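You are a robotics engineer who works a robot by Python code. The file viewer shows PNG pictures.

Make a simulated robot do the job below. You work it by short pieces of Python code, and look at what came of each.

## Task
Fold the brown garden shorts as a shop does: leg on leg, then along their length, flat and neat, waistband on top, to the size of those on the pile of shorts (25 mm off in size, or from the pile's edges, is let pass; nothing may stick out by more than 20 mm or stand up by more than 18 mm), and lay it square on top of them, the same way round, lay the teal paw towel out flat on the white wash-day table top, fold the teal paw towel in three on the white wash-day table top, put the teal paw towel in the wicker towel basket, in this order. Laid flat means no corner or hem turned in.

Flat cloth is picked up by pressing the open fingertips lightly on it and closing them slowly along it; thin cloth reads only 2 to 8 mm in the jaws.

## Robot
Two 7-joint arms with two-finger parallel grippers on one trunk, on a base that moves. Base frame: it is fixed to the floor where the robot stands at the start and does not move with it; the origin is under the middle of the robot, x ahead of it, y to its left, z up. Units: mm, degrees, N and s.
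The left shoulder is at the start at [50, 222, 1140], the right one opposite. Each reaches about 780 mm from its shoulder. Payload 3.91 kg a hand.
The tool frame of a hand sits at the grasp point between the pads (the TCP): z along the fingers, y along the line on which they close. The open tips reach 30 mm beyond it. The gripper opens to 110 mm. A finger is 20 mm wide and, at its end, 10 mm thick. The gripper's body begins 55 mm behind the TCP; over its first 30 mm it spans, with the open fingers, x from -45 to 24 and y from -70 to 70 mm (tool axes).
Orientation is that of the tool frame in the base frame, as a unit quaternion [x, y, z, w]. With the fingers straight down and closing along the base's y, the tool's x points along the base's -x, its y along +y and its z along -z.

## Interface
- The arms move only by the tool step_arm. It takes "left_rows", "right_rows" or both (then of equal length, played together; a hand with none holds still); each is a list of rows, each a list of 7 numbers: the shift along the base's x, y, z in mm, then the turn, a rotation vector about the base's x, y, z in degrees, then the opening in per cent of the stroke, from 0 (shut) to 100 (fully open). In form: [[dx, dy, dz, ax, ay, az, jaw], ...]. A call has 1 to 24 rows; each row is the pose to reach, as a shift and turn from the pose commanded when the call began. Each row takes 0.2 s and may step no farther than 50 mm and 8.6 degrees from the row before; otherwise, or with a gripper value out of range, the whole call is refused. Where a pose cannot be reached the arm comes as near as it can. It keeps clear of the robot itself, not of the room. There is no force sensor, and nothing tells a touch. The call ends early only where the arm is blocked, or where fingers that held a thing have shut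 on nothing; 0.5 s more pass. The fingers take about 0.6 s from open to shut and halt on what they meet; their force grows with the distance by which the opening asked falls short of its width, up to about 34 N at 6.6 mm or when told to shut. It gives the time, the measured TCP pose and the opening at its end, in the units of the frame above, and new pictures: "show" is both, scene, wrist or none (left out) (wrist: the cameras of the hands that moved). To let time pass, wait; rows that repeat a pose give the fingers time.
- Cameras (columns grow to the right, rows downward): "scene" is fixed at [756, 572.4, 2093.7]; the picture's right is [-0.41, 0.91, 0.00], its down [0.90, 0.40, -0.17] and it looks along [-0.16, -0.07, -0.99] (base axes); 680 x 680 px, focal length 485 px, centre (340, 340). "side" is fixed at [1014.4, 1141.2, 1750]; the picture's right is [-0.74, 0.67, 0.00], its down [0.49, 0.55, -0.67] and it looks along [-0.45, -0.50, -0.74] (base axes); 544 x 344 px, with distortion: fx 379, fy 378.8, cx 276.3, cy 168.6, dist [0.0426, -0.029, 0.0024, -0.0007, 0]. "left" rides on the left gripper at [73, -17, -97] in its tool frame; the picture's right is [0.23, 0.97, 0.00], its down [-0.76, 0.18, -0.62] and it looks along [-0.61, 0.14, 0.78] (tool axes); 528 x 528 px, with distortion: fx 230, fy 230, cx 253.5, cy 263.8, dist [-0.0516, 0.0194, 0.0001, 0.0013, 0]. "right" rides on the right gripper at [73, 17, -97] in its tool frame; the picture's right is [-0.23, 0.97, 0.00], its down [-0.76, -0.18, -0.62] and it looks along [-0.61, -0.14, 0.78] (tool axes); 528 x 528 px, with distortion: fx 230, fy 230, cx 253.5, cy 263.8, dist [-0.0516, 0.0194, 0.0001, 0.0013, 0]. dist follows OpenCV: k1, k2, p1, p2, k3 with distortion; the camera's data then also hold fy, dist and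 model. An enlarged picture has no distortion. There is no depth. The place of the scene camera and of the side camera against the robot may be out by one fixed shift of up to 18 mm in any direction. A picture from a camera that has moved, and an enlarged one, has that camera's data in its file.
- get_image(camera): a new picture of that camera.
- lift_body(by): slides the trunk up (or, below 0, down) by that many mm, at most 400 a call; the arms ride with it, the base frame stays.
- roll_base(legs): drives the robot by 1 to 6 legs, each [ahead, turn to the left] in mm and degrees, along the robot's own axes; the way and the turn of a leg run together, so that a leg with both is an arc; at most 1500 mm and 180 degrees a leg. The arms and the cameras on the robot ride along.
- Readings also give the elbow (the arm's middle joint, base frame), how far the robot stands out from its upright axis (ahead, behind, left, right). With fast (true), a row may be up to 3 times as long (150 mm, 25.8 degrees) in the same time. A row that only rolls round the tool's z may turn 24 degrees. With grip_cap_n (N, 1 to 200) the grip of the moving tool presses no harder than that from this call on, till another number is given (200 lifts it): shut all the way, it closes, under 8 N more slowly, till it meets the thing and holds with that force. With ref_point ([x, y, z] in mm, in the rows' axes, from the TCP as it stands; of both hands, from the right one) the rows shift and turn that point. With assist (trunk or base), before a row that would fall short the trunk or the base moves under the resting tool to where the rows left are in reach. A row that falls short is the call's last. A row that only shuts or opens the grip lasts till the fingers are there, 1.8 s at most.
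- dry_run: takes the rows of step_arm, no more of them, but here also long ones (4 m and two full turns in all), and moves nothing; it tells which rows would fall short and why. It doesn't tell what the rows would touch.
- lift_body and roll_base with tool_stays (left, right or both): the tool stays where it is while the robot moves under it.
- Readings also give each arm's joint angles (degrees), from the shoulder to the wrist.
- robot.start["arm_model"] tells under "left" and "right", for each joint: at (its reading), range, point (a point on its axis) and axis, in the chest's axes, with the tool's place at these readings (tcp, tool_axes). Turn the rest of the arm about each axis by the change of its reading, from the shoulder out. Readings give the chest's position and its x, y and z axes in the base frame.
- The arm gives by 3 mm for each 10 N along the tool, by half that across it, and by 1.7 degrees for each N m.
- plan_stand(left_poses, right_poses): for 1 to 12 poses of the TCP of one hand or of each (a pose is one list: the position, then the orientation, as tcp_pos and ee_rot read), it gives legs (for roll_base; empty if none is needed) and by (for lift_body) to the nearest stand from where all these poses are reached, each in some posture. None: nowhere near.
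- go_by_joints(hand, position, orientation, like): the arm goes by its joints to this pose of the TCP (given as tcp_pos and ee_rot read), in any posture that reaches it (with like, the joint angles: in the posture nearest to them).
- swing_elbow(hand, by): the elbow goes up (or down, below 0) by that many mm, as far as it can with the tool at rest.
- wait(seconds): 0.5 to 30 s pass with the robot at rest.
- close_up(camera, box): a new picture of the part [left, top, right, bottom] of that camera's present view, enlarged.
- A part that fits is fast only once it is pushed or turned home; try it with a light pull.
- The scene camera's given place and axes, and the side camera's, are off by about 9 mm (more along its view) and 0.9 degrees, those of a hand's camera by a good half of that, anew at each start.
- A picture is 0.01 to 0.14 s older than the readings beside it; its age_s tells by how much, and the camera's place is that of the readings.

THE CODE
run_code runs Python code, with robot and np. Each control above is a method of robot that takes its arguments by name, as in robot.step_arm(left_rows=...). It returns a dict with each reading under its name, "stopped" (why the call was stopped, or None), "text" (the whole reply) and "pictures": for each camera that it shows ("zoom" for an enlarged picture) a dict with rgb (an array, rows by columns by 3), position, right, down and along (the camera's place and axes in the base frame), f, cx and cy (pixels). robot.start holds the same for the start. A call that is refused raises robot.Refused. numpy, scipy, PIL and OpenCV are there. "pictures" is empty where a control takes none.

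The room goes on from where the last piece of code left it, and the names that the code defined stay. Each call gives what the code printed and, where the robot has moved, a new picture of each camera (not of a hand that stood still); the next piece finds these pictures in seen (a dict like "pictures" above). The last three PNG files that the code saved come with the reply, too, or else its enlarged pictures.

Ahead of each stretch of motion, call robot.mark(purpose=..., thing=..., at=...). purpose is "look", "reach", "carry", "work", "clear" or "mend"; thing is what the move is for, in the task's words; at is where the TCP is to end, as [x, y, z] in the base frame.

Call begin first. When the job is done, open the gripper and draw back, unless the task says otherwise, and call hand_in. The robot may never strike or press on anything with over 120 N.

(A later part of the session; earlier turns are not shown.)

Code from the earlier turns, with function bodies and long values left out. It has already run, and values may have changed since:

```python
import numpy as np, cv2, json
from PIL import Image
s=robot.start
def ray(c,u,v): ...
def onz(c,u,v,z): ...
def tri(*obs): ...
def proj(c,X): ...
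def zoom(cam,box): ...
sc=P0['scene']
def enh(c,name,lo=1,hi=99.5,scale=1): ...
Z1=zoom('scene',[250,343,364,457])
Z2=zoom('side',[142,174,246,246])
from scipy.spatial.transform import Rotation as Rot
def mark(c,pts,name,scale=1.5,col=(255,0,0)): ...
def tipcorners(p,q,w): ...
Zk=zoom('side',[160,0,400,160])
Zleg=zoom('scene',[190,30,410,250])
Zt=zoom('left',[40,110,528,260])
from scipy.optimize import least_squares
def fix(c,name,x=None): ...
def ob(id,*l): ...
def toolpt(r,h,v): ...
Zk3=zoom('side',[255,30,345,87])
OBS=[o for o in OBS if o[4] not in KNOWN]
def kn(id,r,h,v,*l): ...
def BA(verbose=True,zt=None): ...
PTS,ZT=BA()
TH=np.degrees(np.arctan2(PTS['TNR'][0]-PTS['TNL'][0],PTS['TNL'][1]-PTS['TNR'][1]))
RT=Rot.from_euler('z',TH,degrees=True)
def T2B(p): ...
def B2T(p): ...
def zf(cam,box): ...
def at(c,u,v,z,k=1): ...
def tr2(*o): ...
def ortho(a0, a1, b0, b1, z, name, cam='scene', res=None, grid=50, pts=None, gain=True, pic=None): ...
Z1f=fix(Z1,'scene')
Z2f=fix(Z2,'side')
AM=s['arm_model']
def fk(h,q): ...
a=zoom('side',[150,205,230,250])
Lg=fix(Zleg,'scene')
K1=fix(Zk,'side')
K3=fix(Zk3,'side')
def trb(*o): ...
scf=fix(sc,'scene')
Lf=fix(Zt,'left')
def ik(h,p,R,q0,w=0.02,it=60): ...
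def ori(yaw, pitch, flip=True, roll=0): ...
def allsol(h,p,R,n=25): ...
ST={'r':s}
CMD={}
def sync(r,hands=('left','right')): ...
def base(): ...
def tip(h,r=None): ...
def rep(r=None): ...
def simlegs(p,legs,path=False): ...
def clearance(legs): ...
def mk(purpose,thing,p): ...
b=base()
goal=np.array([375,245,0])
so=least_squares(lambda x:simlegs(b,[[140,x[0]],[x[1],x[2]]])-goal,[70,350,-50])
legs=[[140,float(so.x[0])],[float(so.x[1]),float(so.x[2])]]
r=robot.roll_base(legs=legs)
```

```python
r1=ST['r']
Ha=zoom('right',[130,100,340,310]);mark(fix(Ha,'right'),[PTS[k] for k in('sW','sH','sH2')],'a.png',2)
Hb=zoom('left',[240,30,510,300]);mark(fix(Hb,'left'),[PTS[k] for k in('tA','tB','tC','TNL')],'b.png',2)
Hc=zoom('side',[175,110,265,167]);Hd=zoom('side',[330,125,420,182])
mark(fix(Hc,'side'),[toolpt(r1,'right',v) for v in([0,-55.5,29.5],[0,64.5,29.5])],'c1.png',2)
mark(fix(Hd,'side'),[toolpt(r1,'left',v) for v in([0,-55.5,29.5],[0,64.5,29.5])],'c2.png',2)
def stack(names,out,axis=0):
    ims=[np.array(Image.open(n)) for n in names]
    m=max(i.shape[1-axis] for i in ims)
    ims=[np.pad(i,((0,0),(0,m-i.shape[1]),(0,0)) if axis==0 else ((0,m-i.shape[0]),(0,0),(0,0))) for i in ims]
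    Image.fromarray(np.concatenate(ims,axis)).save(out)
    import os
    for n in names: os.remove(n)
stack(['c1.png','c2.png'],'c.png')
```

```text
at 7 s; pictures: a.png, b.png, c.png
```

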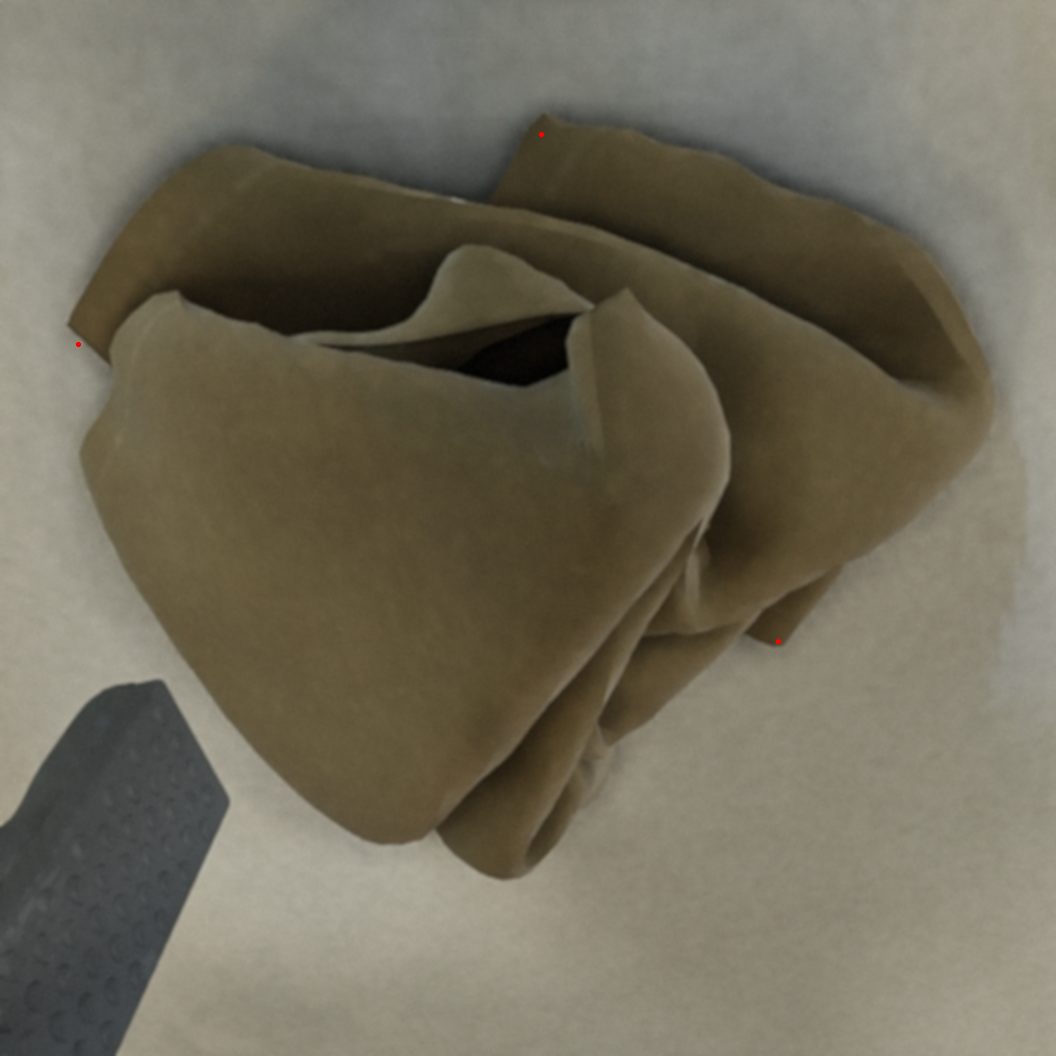

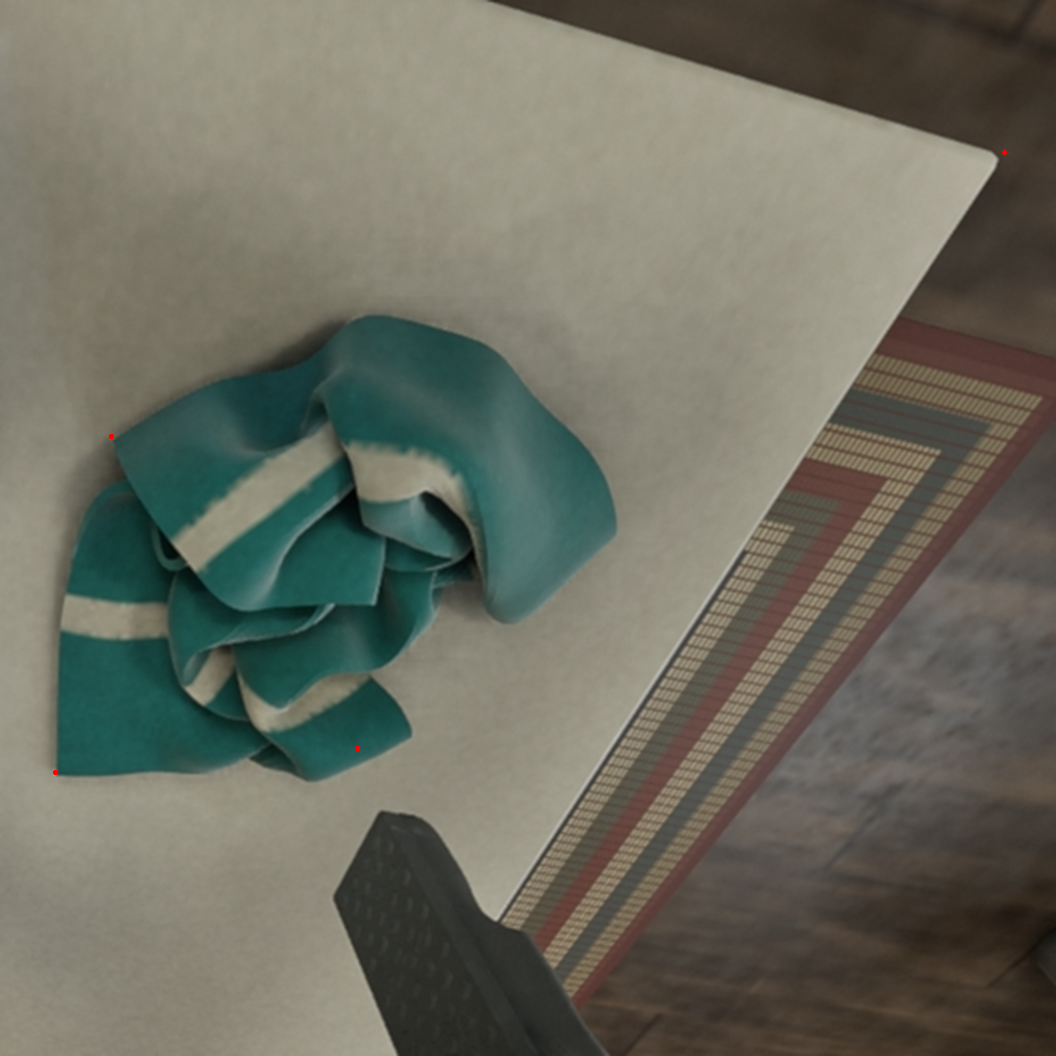

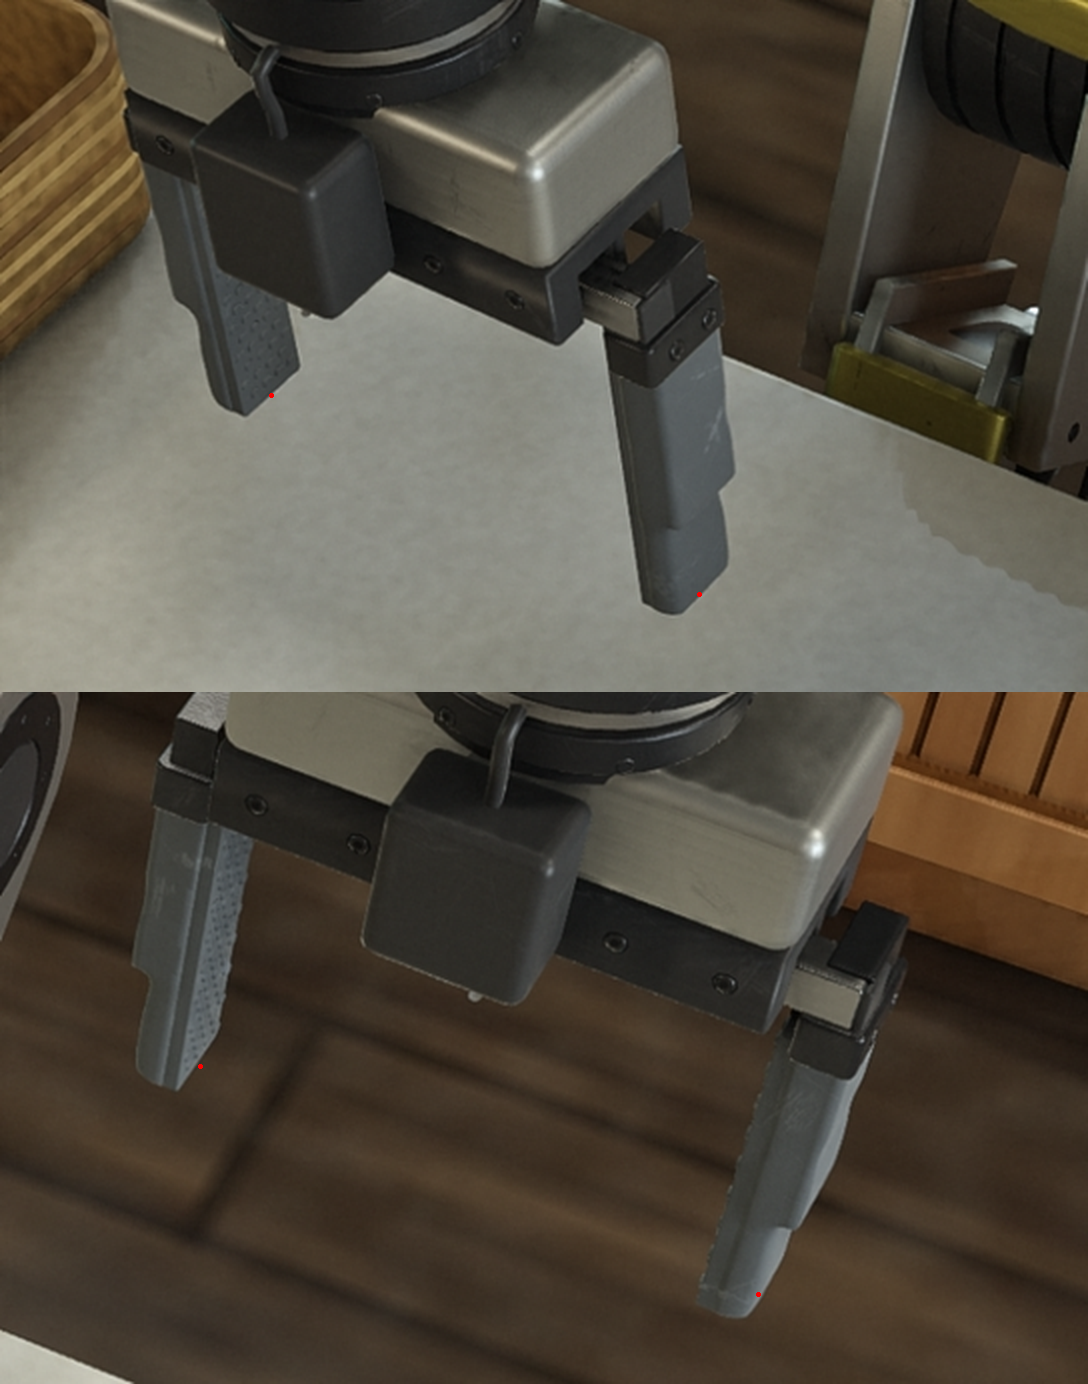

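```python
ob('sH2',('right',Ha,545,114,2));ob('sH',('right',Ha,68,324,2));ob('sW',('right',Ha,780,645,2))
ob('tA',('left',Hb,57,774,2));ob('tB',('left',Hb,112,438,2))
kn('r5',r1,'right',[0,-55.5,29.5],('side',Hc,272,391,2));kn('r6',r1,'right',[0,64.5,29.5],('side',Hc,703,591,2))
kn('l5',r1,'left',[0,-55.5,29.5],('side',Hd,198,1061-692,2));kn('l6',r1,'left',[0,64.5,29.5],('side',Hd,762,1291-692,2))
OBS=[o for o in OBS if not o[4].startswith('knee')]
PTS,ZT=BA(False)
for k in PTS: print(k,B2T(PTS[k]).round(1))
from scipy.spatial.transform import Slerp
from scipy.interpolate import PchipInterpolator
def ctip(h): return CMD[h][0]+CMD[h][1].apply([0,0,30])
def plan(h,wps,step=40,ang=7,n=None,ease=True,start=None):
    # wps: [(tip position, Rotation or None, opening mm or None)]; a smooth path of the finger tips through them
    p0,R0,w0=start or (ctip(h),CMD[h][1],CMD[h][2])
    P=[np.array(p0,float)];Rs=[R0];W=[w0]
    for p,R,w in wps:
        P.append(P[-1] if p is None else np.array(p,float));Rs.append(Rs[-1] if R is None else R);W.append(W[-1] if w is None else w)
    d=[max(np.linalg.norm(P[i+1]-P[i])/step,np.degrees((Rs[i+1]*Rs[i].inv()).magnitude())/ang,abs(W[i+1]-W[i])/40,1e-3) for i in range(len(P)-1)]
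    t=np.r_[0,np.cumsum(d)]
    N=n or int(np.ceil(t[-1]*(1.12 if ease else 1)))+(1 if ease else 0)
    u=np.arange(1,N+1)/N
    if ease and N>3:
        v=np.minimum(1,np.minimum(np.arange(1,N+1),np.arange(N,0,-1))/2.2);u=np.cumsum(v)/v.sum()
    u=np.clip(u*t[-1],0,t[-1])
    pp=PchipInterpolator(t,np.array(P))(u);rr=Slerp(t,Rot.concatenate(Rs))(u);ww=np.interp(u,t,W)
    return [(pp[i],rr[i],ww[i]) for i in range(N)]
def both(l,r,**k):
    n=max(len(plan('left',l,**k)),len(plan('right',r,**k)));k['n']=k.get('n') or n
    return dict(left=plan('left',l,**k),right=plan('right',r,**k))
def torows(h,seq):
    p0,R0,_=CMD[h];rows=[]
    for p,R,w in seq:
        tcp=p-R.apply([0,0,30])
        rows.append([float(x) for x in (*T2B(tcp-p0),*T2B(np.degrees((R*R0.inv()).as_rotvec())),np.clip(w/1.1,0,100))])
    return rows
def dry(**seqs):
    N=max(len(v) for v in seqs.values());ix=np.unique(np.linspace(0,N-1,min(N,24)).round().astype(int))
    t=robot.dry_run(**{h+'_rows':torows(h,[v[min(i,len(v)-1)] for i in ix]) for h,v in seqs.items()})['text'];print('dry:',t);return t
def run(show='none',extra=None,**seqs):
    N=max(len(v) for v in seqs.values());seqs={h:list(v)+[v[-1]]*(N-len(v)) for h,v in seqs.items()}
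    nc=int(np.ceil(N/24));cuts=np.linspace(0,N,nc+1).round().astype(int)
    for i,j in zip(cuts[:-1],cuts[1:]):
        r=robot.step_arm(show=show,**{h+'_rows':torows(h,v[i:j]) for h,v in seqs.items()},**(extra or {}))
        ST['r']=r;bad=bool(r['stopped'])
        for h,v in seqs.items():
            p,R,w=v[j-1];CMD[h]=[p-R.apply([0,0,30]),R,w]
            if np.linalg.norm(tip(h)-p)>12: bad=True
        if bad:
            print('!!',r['text']);rep();sync(r,list(seqs));raise RuntimeError('move fell short')
    notes=[l for l in r['text'].split('\n') if l.split(':')[0] not in r]
    if notes: print(notes)
    rep();return r
def goj(h,p,R,like=None):
    tcp=np.array(p,float)-R.apply([0,0,30])
    k=dict(hand=h,position=[float(x) for x in T2B(tcp)],orientation=[float(x) for x in (RT*R).as_quat()])
    if like is not None:k['like']=[float(x) for x in like]
    r=robot.go_by_joints(**k);ST['r']=r;CMD[h][0]=tcp;CMD[h][1]=R;rep();return r
def tochest(p,R,bs=None,cz=None):
    bs=base() if bs is None else bs;cz=ST['r']['chest position'][2] if cz is None else cz
    Rb=Rot.from_euler('z',bs[2],degrees=True).inv()
    return Rb.apply(np.array(p,float)-R.apply([0,0,30])-[bs[0],bs[1],cz]),Rb*R
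def wdist(h,p,R,bs=None,cz=None):
    pc,Rc=tochest(p,R,bs,cz);w=pc-Rc.apply([0,0,190]);return round(float(np.linalg.norm(w-[50,222 if h=='left' else -222,0])))
Zx=fix(Z1,'scene');Zy=fix(Z2,'side')
print('corner R',tr2((Zx,320,953,1.5),(Zy,210,637,2)),'band at seam',tr2((Zx,245,880,1.5),(Zy,185,515,2)))
for h,p,R in(('left',[905,272,785],ori(-38,15)),('right',[962,165,785],ori(28,20))):
    print(h,wdist(h,p,R))
```

```text
scene [ 1.04  4.1  20.35 -0.04 -0.45 -0.26]
side [-4.19  9.53  6.08  0.27 -0.28  0.27]
left [ 0.25  1.04  1.19 -0.04  0.08  0.18]
right [-0.18  0.13  6.95 -0.03  0.18 -0.5 ]
table z 780.6909812461349 +- 2.1373220444208165
TNL [507.9 950.2 780.6]
TNR [ 507.6 -582.5  780.7]
pFL [ 867.2 -438.3  803.3]
pG [1131.8 -154.6  785.2]
pWR [1130.4 -154.4  798.4]
sH [756.1  86.6 789.5]
sH2 [742.  239.1 783.1]
sW [916.2 273.9 789.4]
tA [812.5 669.2 782.8]
tB [653.7 661.8 782.6]
tC [768.  818.4 785.5]
corner R (array([977.8, 166.4, 783.5]), [0.5, 0.5]) band at seam (array([958. , 145.5, 808.2]), [0.0, 0.0])
left 474
right 513
at 7 s; pictures: none, as the robot has not moved
```

```python
GR=np.array([961,172,784.]);RR_=ori(10,15)
mk('reach','brown garden shorts',GR-RR_.apply([0,0,30]))
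pre=GR+[6,0,95]
pc,Rc=tochest(pre,RR_);q,e=ik('right',pc,Rc.as_matrix(),np.array([65,22,-75,60,-120,65,30.]));print(q.round(),e)
r=goj('right',pre,RR_,q)
```

```text
[  76.   12.  -75.   64. -117.   83.   38.] 0.0029930514781696593
t 10.8 stopped: None base [376.2 237.3  -2.1] chest z 1139.2
  left tip [ 662.3  637.1 1060.8] cmd [ 661.7  637.2 1061. ] w 109.9 q [ 36. 113. -18. 121. 116. -97.  22.] elb [ 394.  736. 1239.]
  right tip [967.6 172.2 878.8] cmd [967. 172. 879.] w 109.9 q [  76.   12.  -75.   64. -116.   82.   38.] elb [ 703.  -38. 1075.]
at 11 s; pictures: scene, right, side
```

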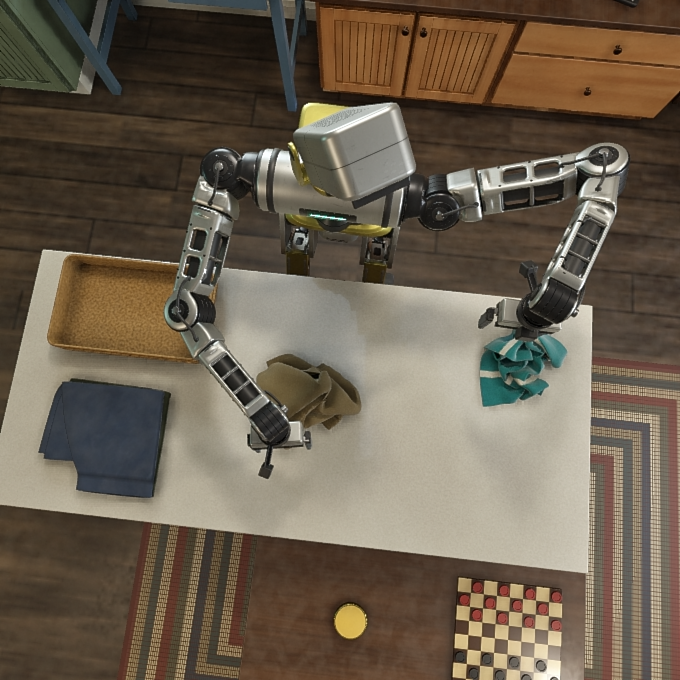

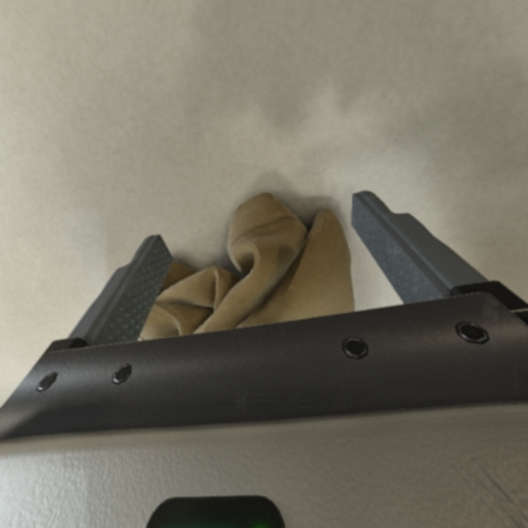

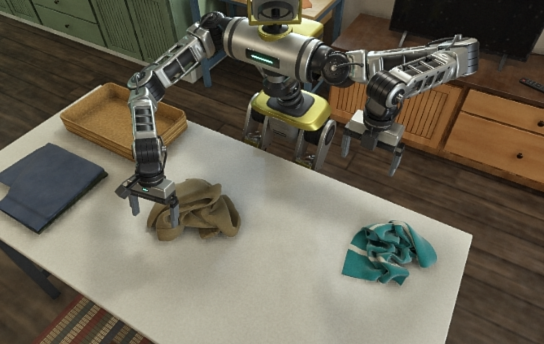

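```python
def foot(p,R,w,dz=0):
    return [T2B(np.array(p)+R.apply([x,sg*(w/2+t),-dz])) for sg in(-1,1) for x in(-10,10) for t in(0,10)]
H=zoom('right',[190,160,350,320]);Hf=fix(H,'right')
mark(Hf,foot(GR,RR_,70)+[T2B([977.8,166.4,783.5]),T2B([958,145.5,808.2])],'a.png',2)
```

```text
at 11 s; pictures: a.png
```

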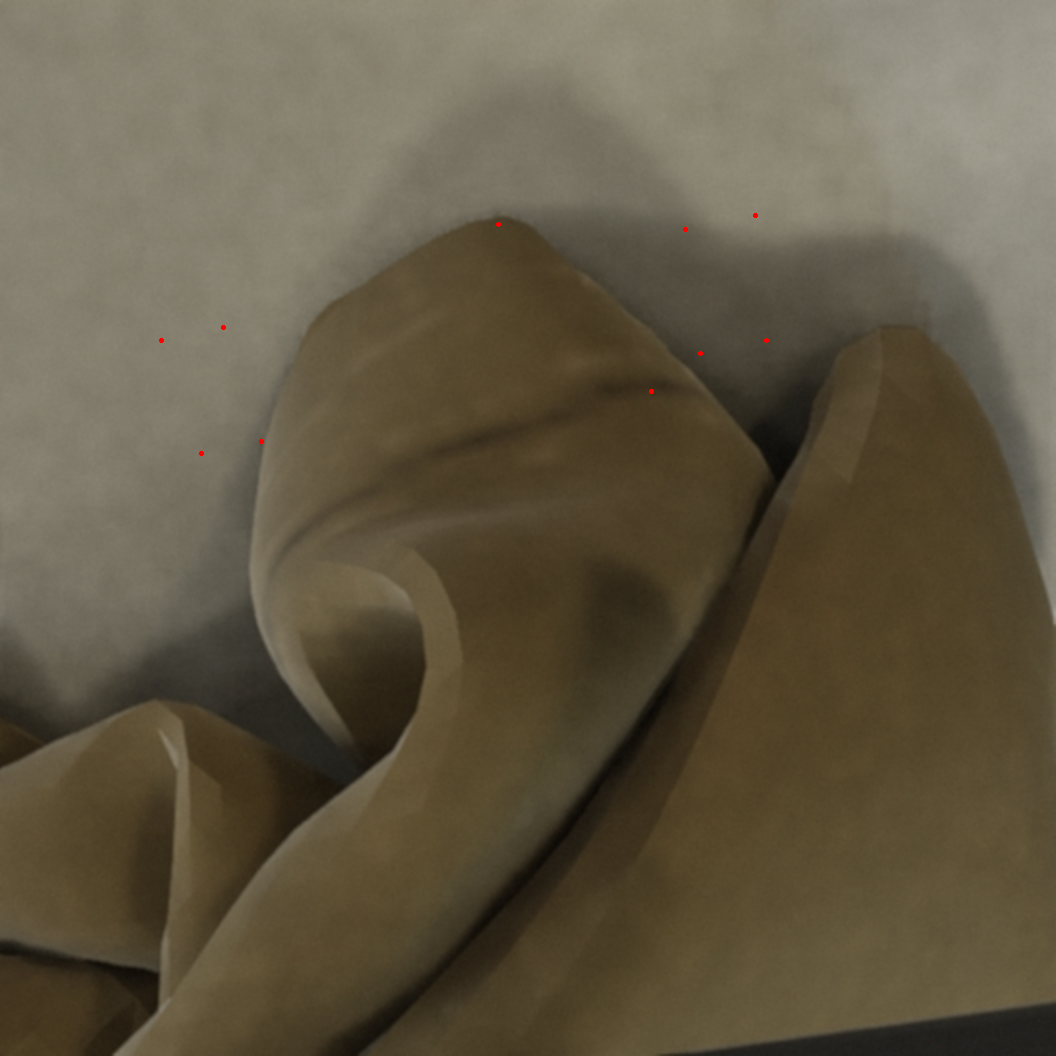

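```python
GR=np.array([962,171,780.5])
r=run(right=plan('right',[(GR+[3,0,50],None,74),(GR+[0,0,8],None,74)],step=30)+[(GR+[0,0,3],RR_,74),(GR,RR_,74)])
H=zoom('right',[130,130,390,390]);mark(fix(H,'right'),[[0,0,0]],'a.png',1.5)
H2=zoom('side',[125,190,215,247]);mark(fix(H2,'side'),foot(tip('right'),RR_,74),'b.png',2)
```

```text
t 12.5 stopped: None base [376.2 237.3  -2.1] chest z 1139.3
  left tip [ 661.8  637.1 1061.1] cmd [ 661.7  637.2 1061. ] w 109.9 q [ 36. 113. -18. 121. 116. -97.  22.] elb [ 394.  736. 1239.]
  right tip [962.3 170.9 782.7] cmd [962.  171.  780.5] w 74.0 q [  68.   10.  -79.   58. -121.   72.   37.] elb [ 692.  -28. 1032.]
at 12 s; pictures: scene, right, side, a.png, b.png
```

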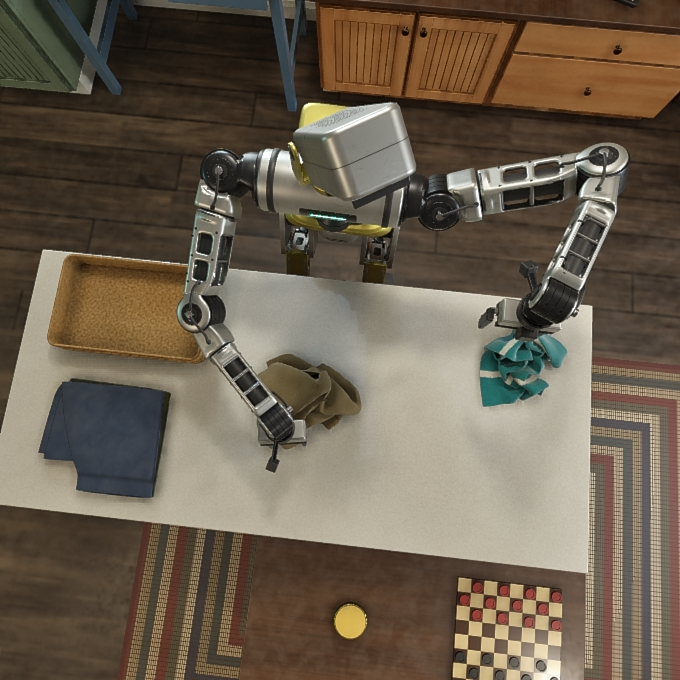

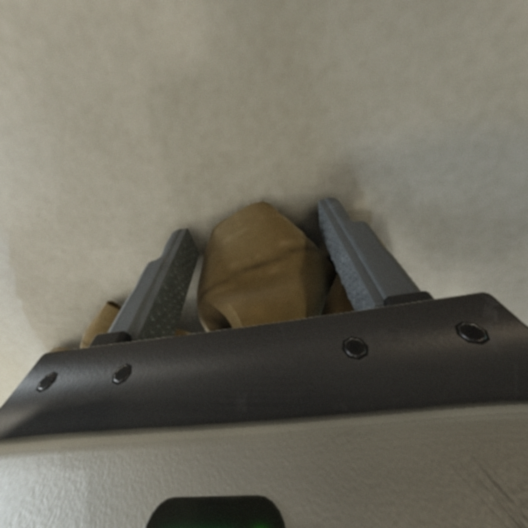

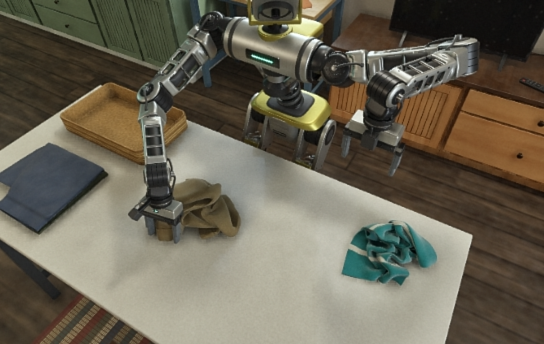

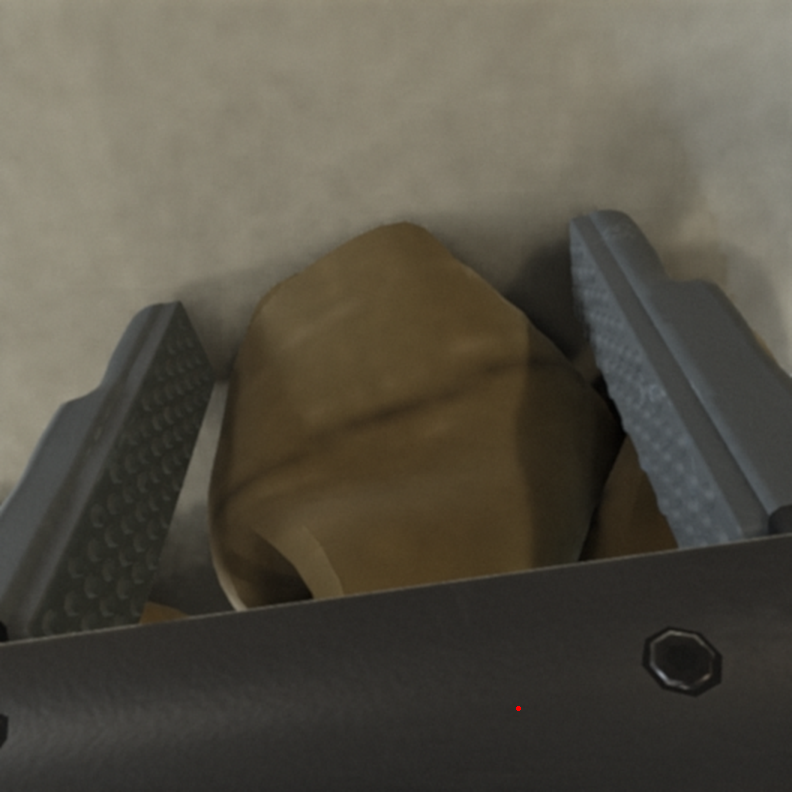

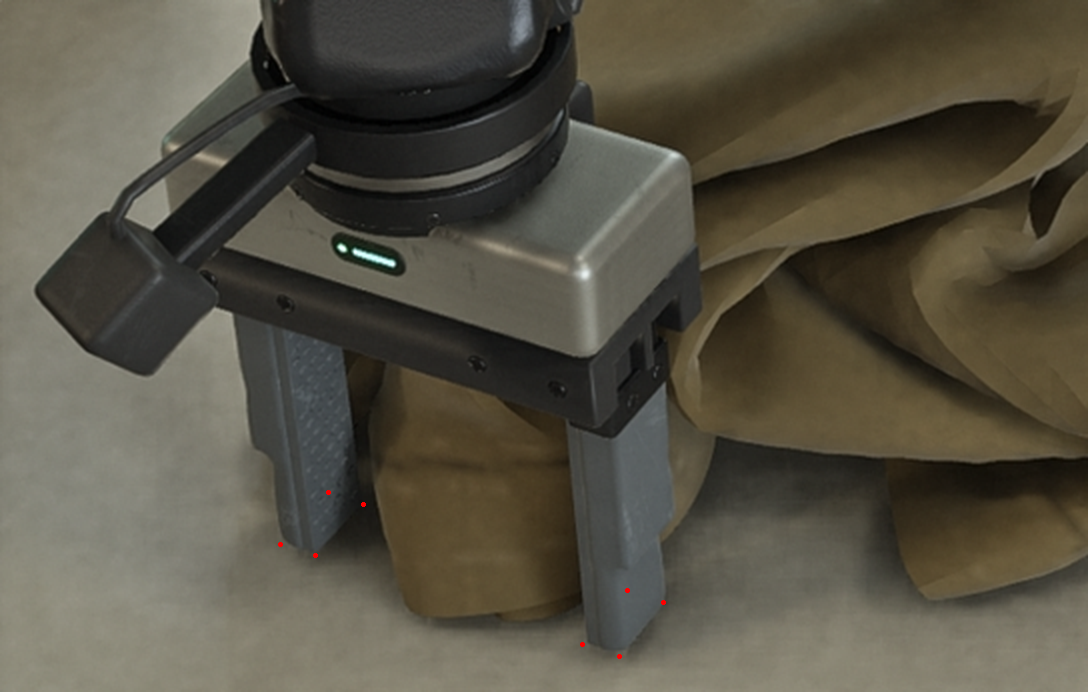

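```python
ZT=780.0
def closeseq(p,R,w0,n=7,shift=None):
    p=np.array(p,float);sh=np.zeros(3) if shift is None else np.array(shift,float)
    return [(p+sh*min(1,(i+1)/n),R,max(0,w0*(1-(i+1)/n))) for i in range(n+1)]
r=run(right=closeseq([962,171,782.3],RR_,74,8))
H=zoom('right',[160,140,360,340]);mark(fix(H,'right'),[[0,0,0]],'a.png',1.5)
H2=zoom('side',[125,190,215,247]);mark(fix(H2,'side'),[[0,0,0]],'b.png',2)
```

```text
t 14.6 stopped: None base [376.2 237.3  -2.1] chest z 1139.2
  left tip [ 661.9  637.  1060.9] cmd [ 661.7  637.2 1061. ] w 109.9 q [ 36. 113. -18. 121. 116. -97.  22.] elb [ 394.  736. 1239.]
  right tip [962.  171.  783.5] cmd [962.  171.  782.3] w 6.5 q [  68.   10.  -79.   58. -121.   72.   37.] elb [ 691.  -29. 1032.]
at 15 s; pictures: scene, right, side, a.png, b.png
```

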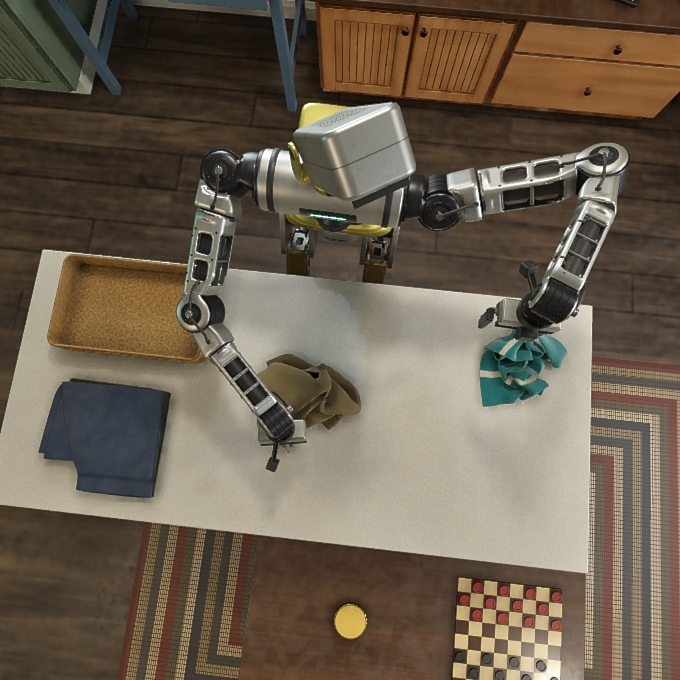

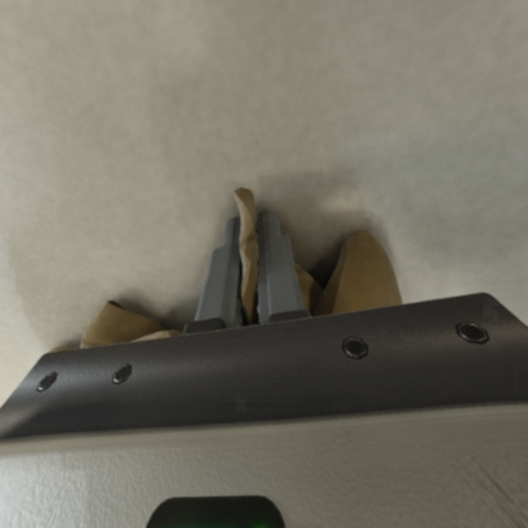

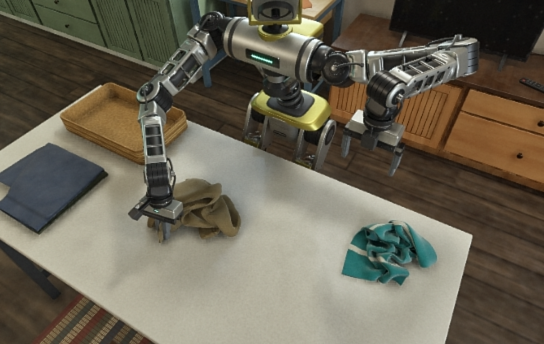

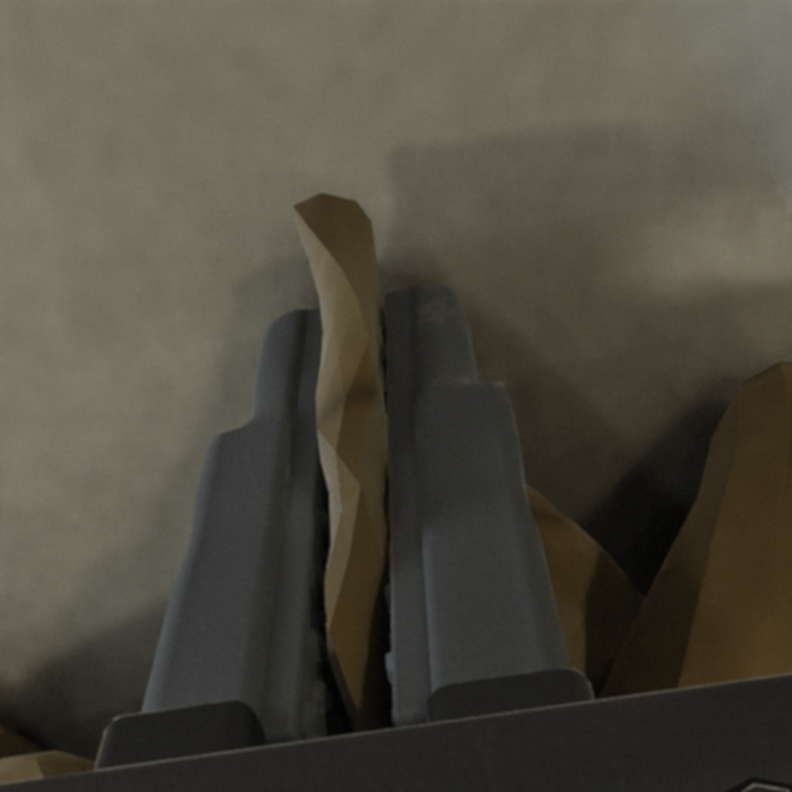

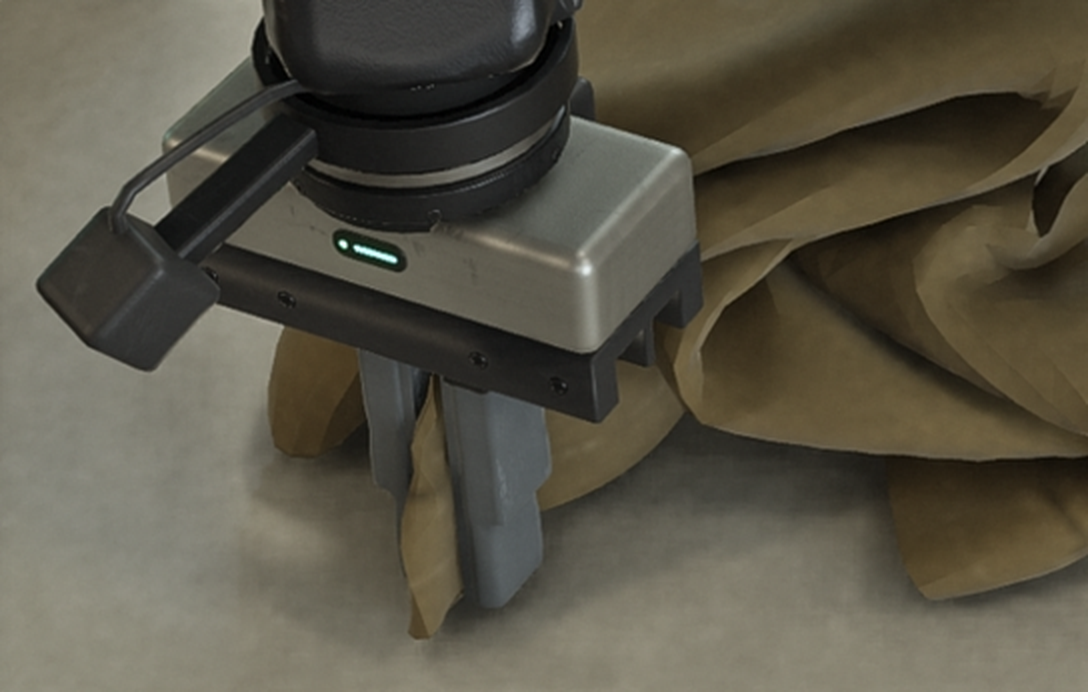

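```python
mk('work','brown garden shorts',[955,55,870])
r=run(right=plan('right',[([964,160,810],None,0),([965,55,845],ori(-5,25),0)],step=25))
_=ortho(650,1050,-20,420,ZT+8,'a.png',res=.5,pts=[[916,274]])
H2=zf('side',[125,170,260,255]);mark(H2,[T2B([916.2,273.9,789.4])],'b.png',2)
```

```text
t 17.0 stopped: None base [376.2 237.3  -2.1] chest z 1139.2
  left tip [ 662.3  637.1 1060.9] cmd [ 661.7  637.2 1061. ] w 109.9 q [ 36. 113. -18. 121. 116. -97.  22.] elb [ 394.  736. 1239.]
  right tip [965.   55.1 844.8] cmd [965.  55. 845.] w 6.2 q [  70.   31.  -77.   82. -128.   75.   54.] elb [ 662. -132. 1051.]
a.png a=1050-0.500*row, b=420-0.500*col
at 17 s; pictures: scene, right, side, a.png, b.png
```

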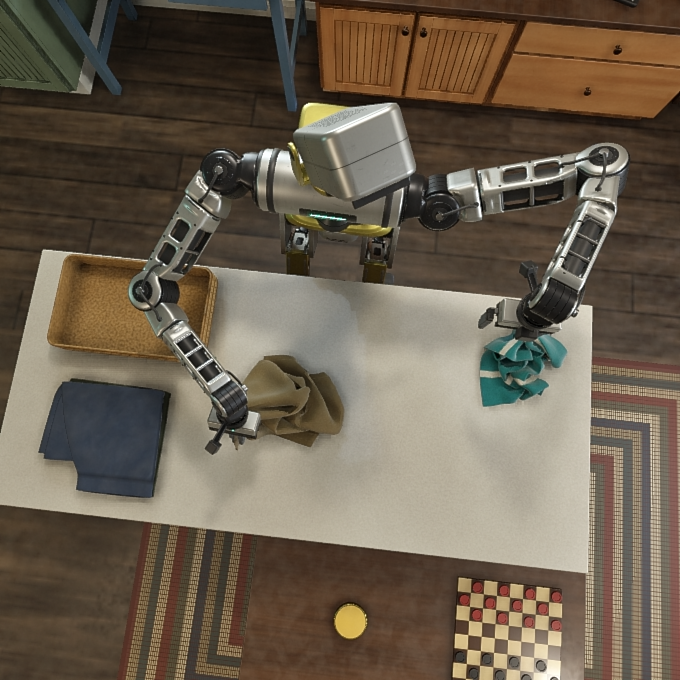

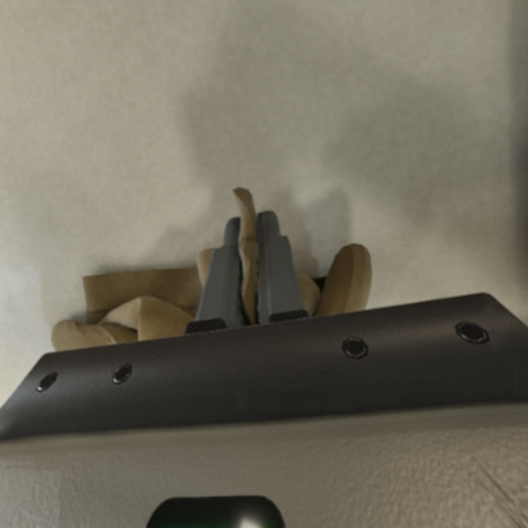

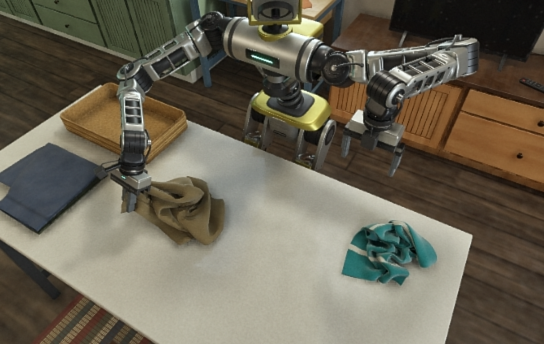

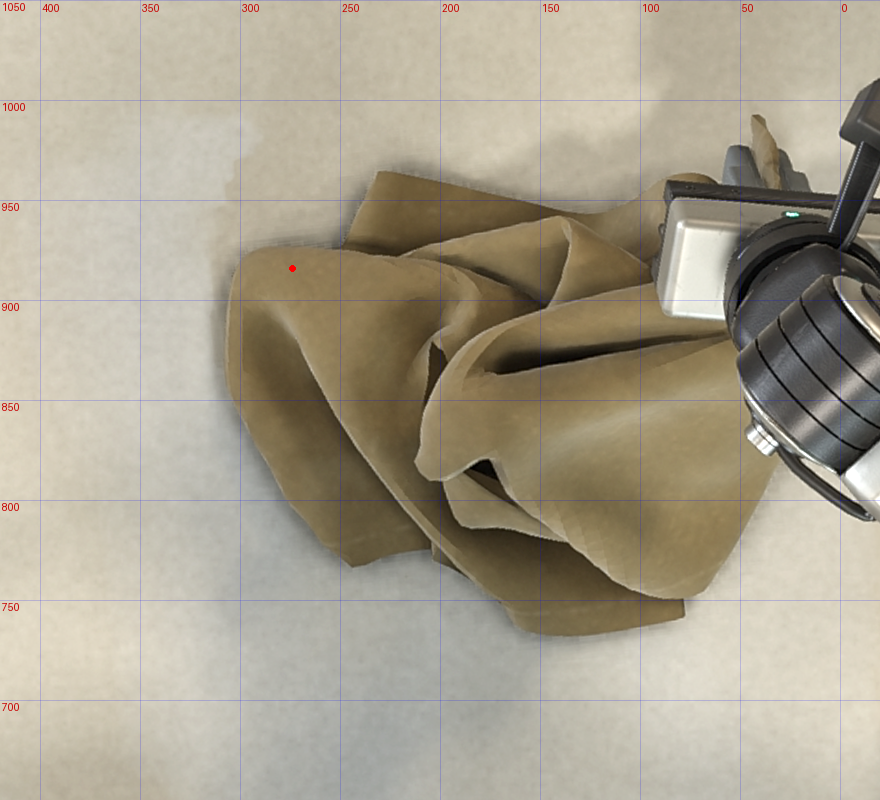

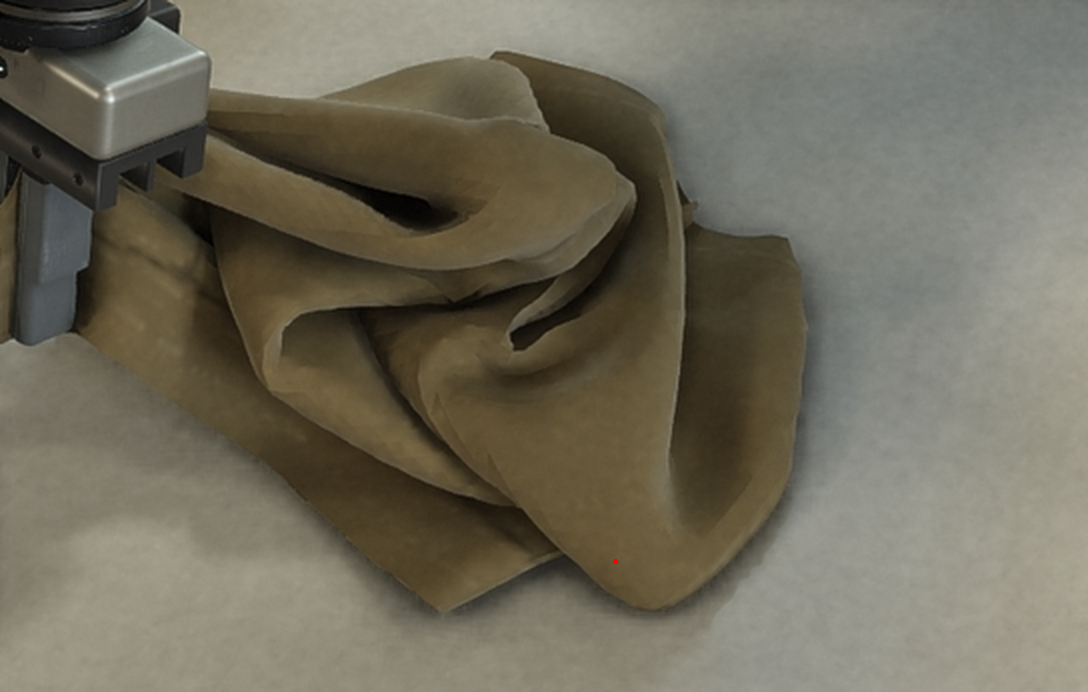

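```python
A1=zf('side',[125,200,205,250]);enh(A1,'a.png',scale=2)
A2=zf('scene',[228,395,328,460]);enh(A2,'b.png',scale=1.7)
A3=zf('right',[60,220,240,360]);enh(A3,'c.png',scale=2)
```

```text
at 17 s; pictures: a.png, b.png, c.png
```

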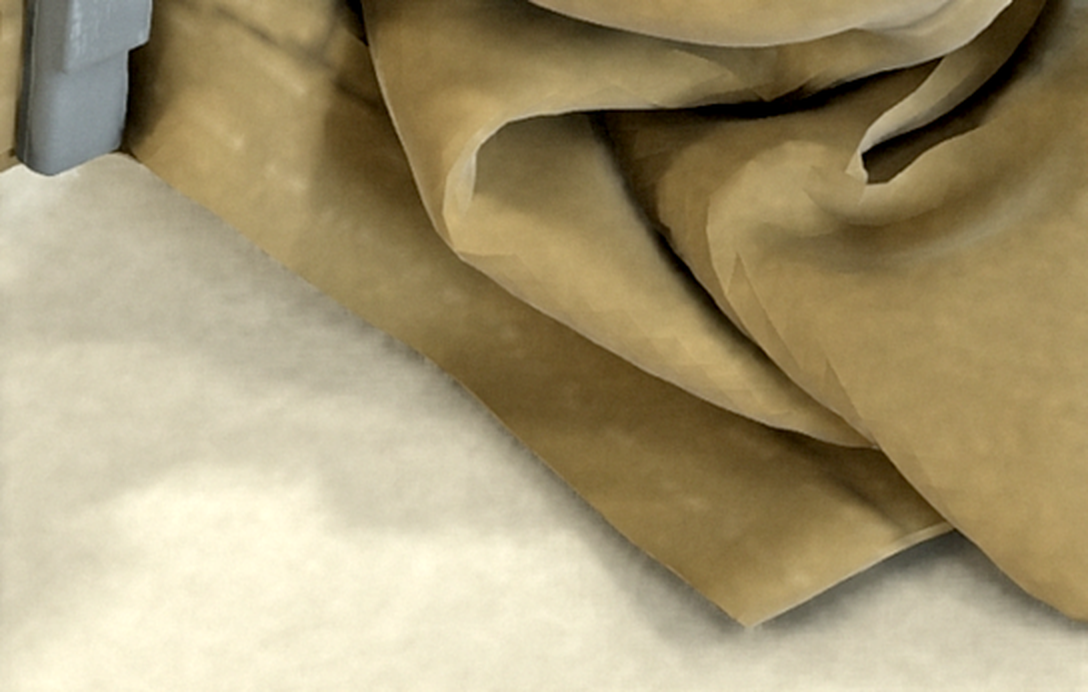

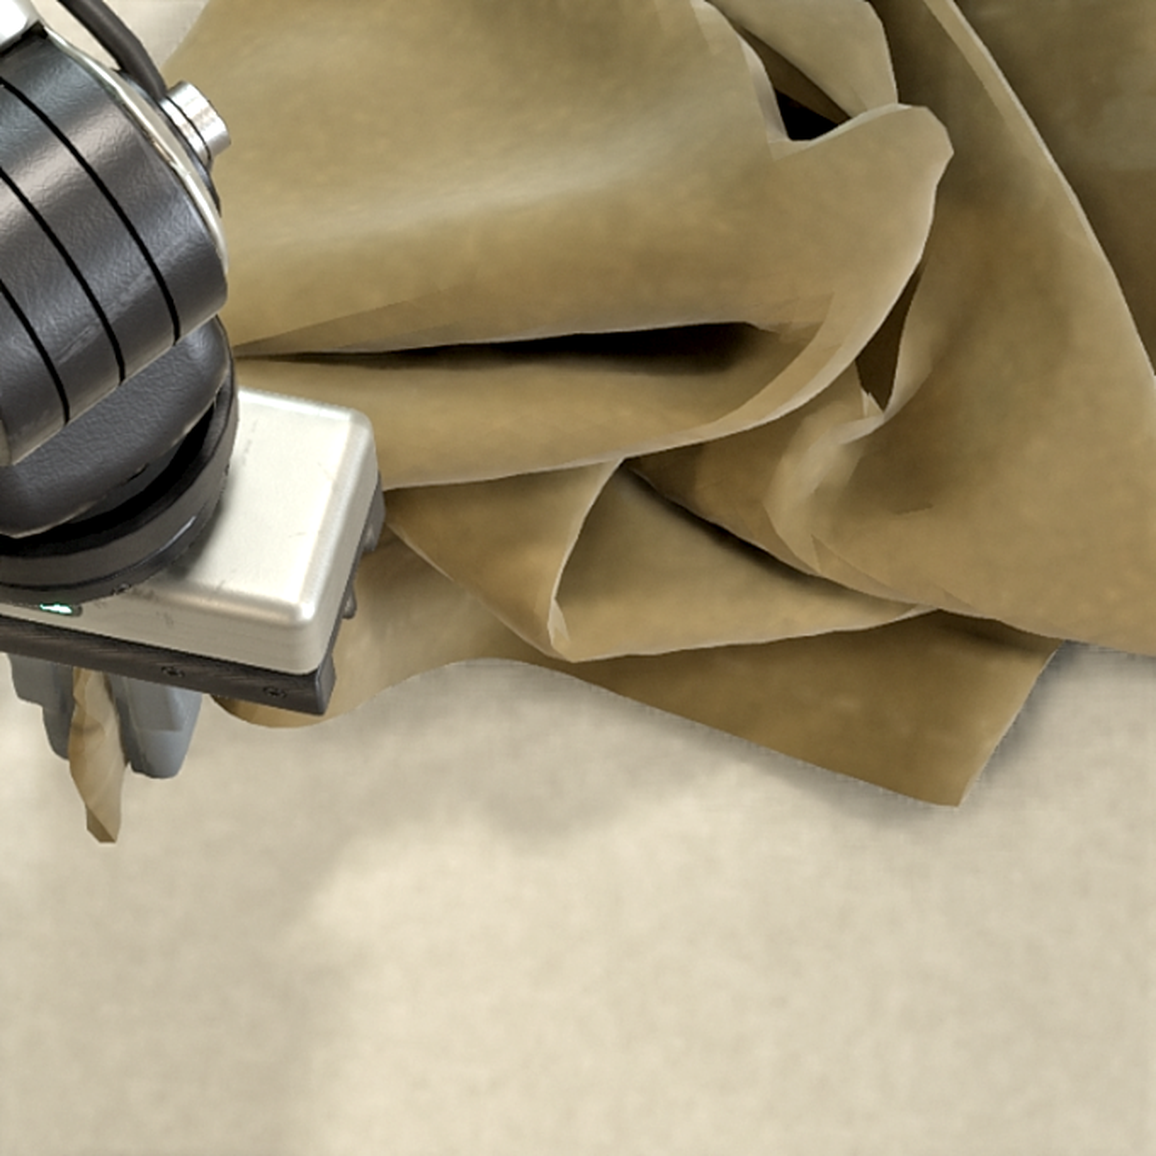

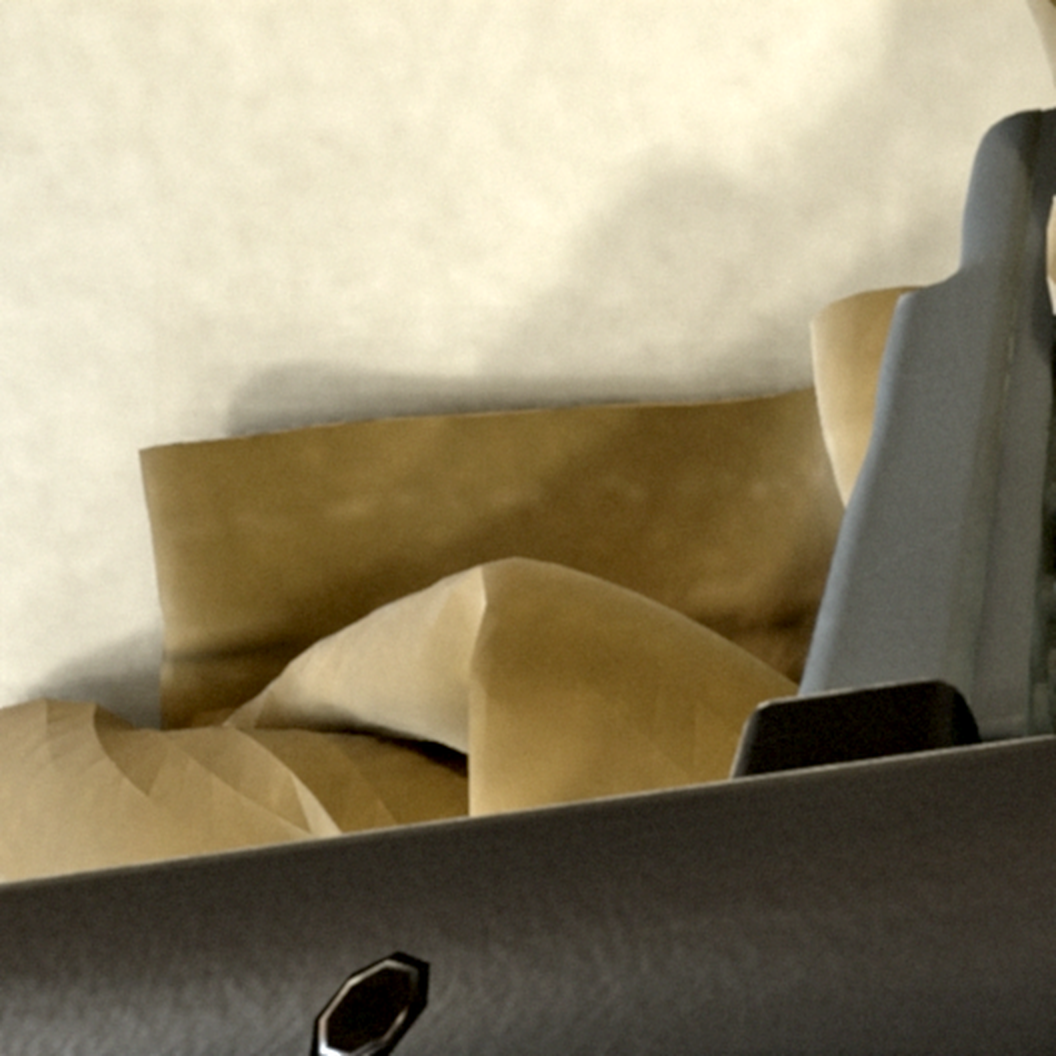

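```python
print('corner',tr2((A1,749,627,2),(A2,959,805,1.7),(A3,140,450,2)))
print('seam',tr2((A1,905,540,2),(A2,1040,678,1.7),(A3,162,660,2)))
RL_=ori(-20,18);GL=np.array([951,229,783.])
mk('reach','brown garden shorts',GL-RL_.apply([0,0,30]))
pre=GL+[8,8,70]
pc,Rc=tochest(pre,RL_);q,e=ik('left',pc,Rc.as_matrix(),np.array([70,15,-75,60,-120,75,35.]));print(q.round(),e,wdist('left',GL,RL_))
r=goj('left',pre,RL_,q)
H=zf('left',[170,140,330,300]);mark(H,foot(GL,RL_,38),'a.png',2)
```

```text
corner (array([964. , 233.3, 791.9]), [1.4, 1.7, 0.8])
seam (array([931.3, 248.1, 792. ]), [1.9, 3.4, 2.7])
[  72.   12.  -76.   68. -121.   78.   37.] 0.0016213512791874132 518
t 22.9 stopped: None base [376.2 237.3  -2.1] chest z 1140.3
  left tip [959.4 237.1 853.1] cmd [959. 237. 853.] w 109.9 q [  73.   12.  -76.   68. -120.   78.   36.] elb [ 717.  488. 1057.]
  right tip [965.5  55.4 844.8] cmd [965.  55. 845.] w 6.2 q [  70.   31.  -77.   81. -128.   75.   54.] elb [ 661. -131. 1052.]
at 23 s; pictures: scene, left, side, a.png
```

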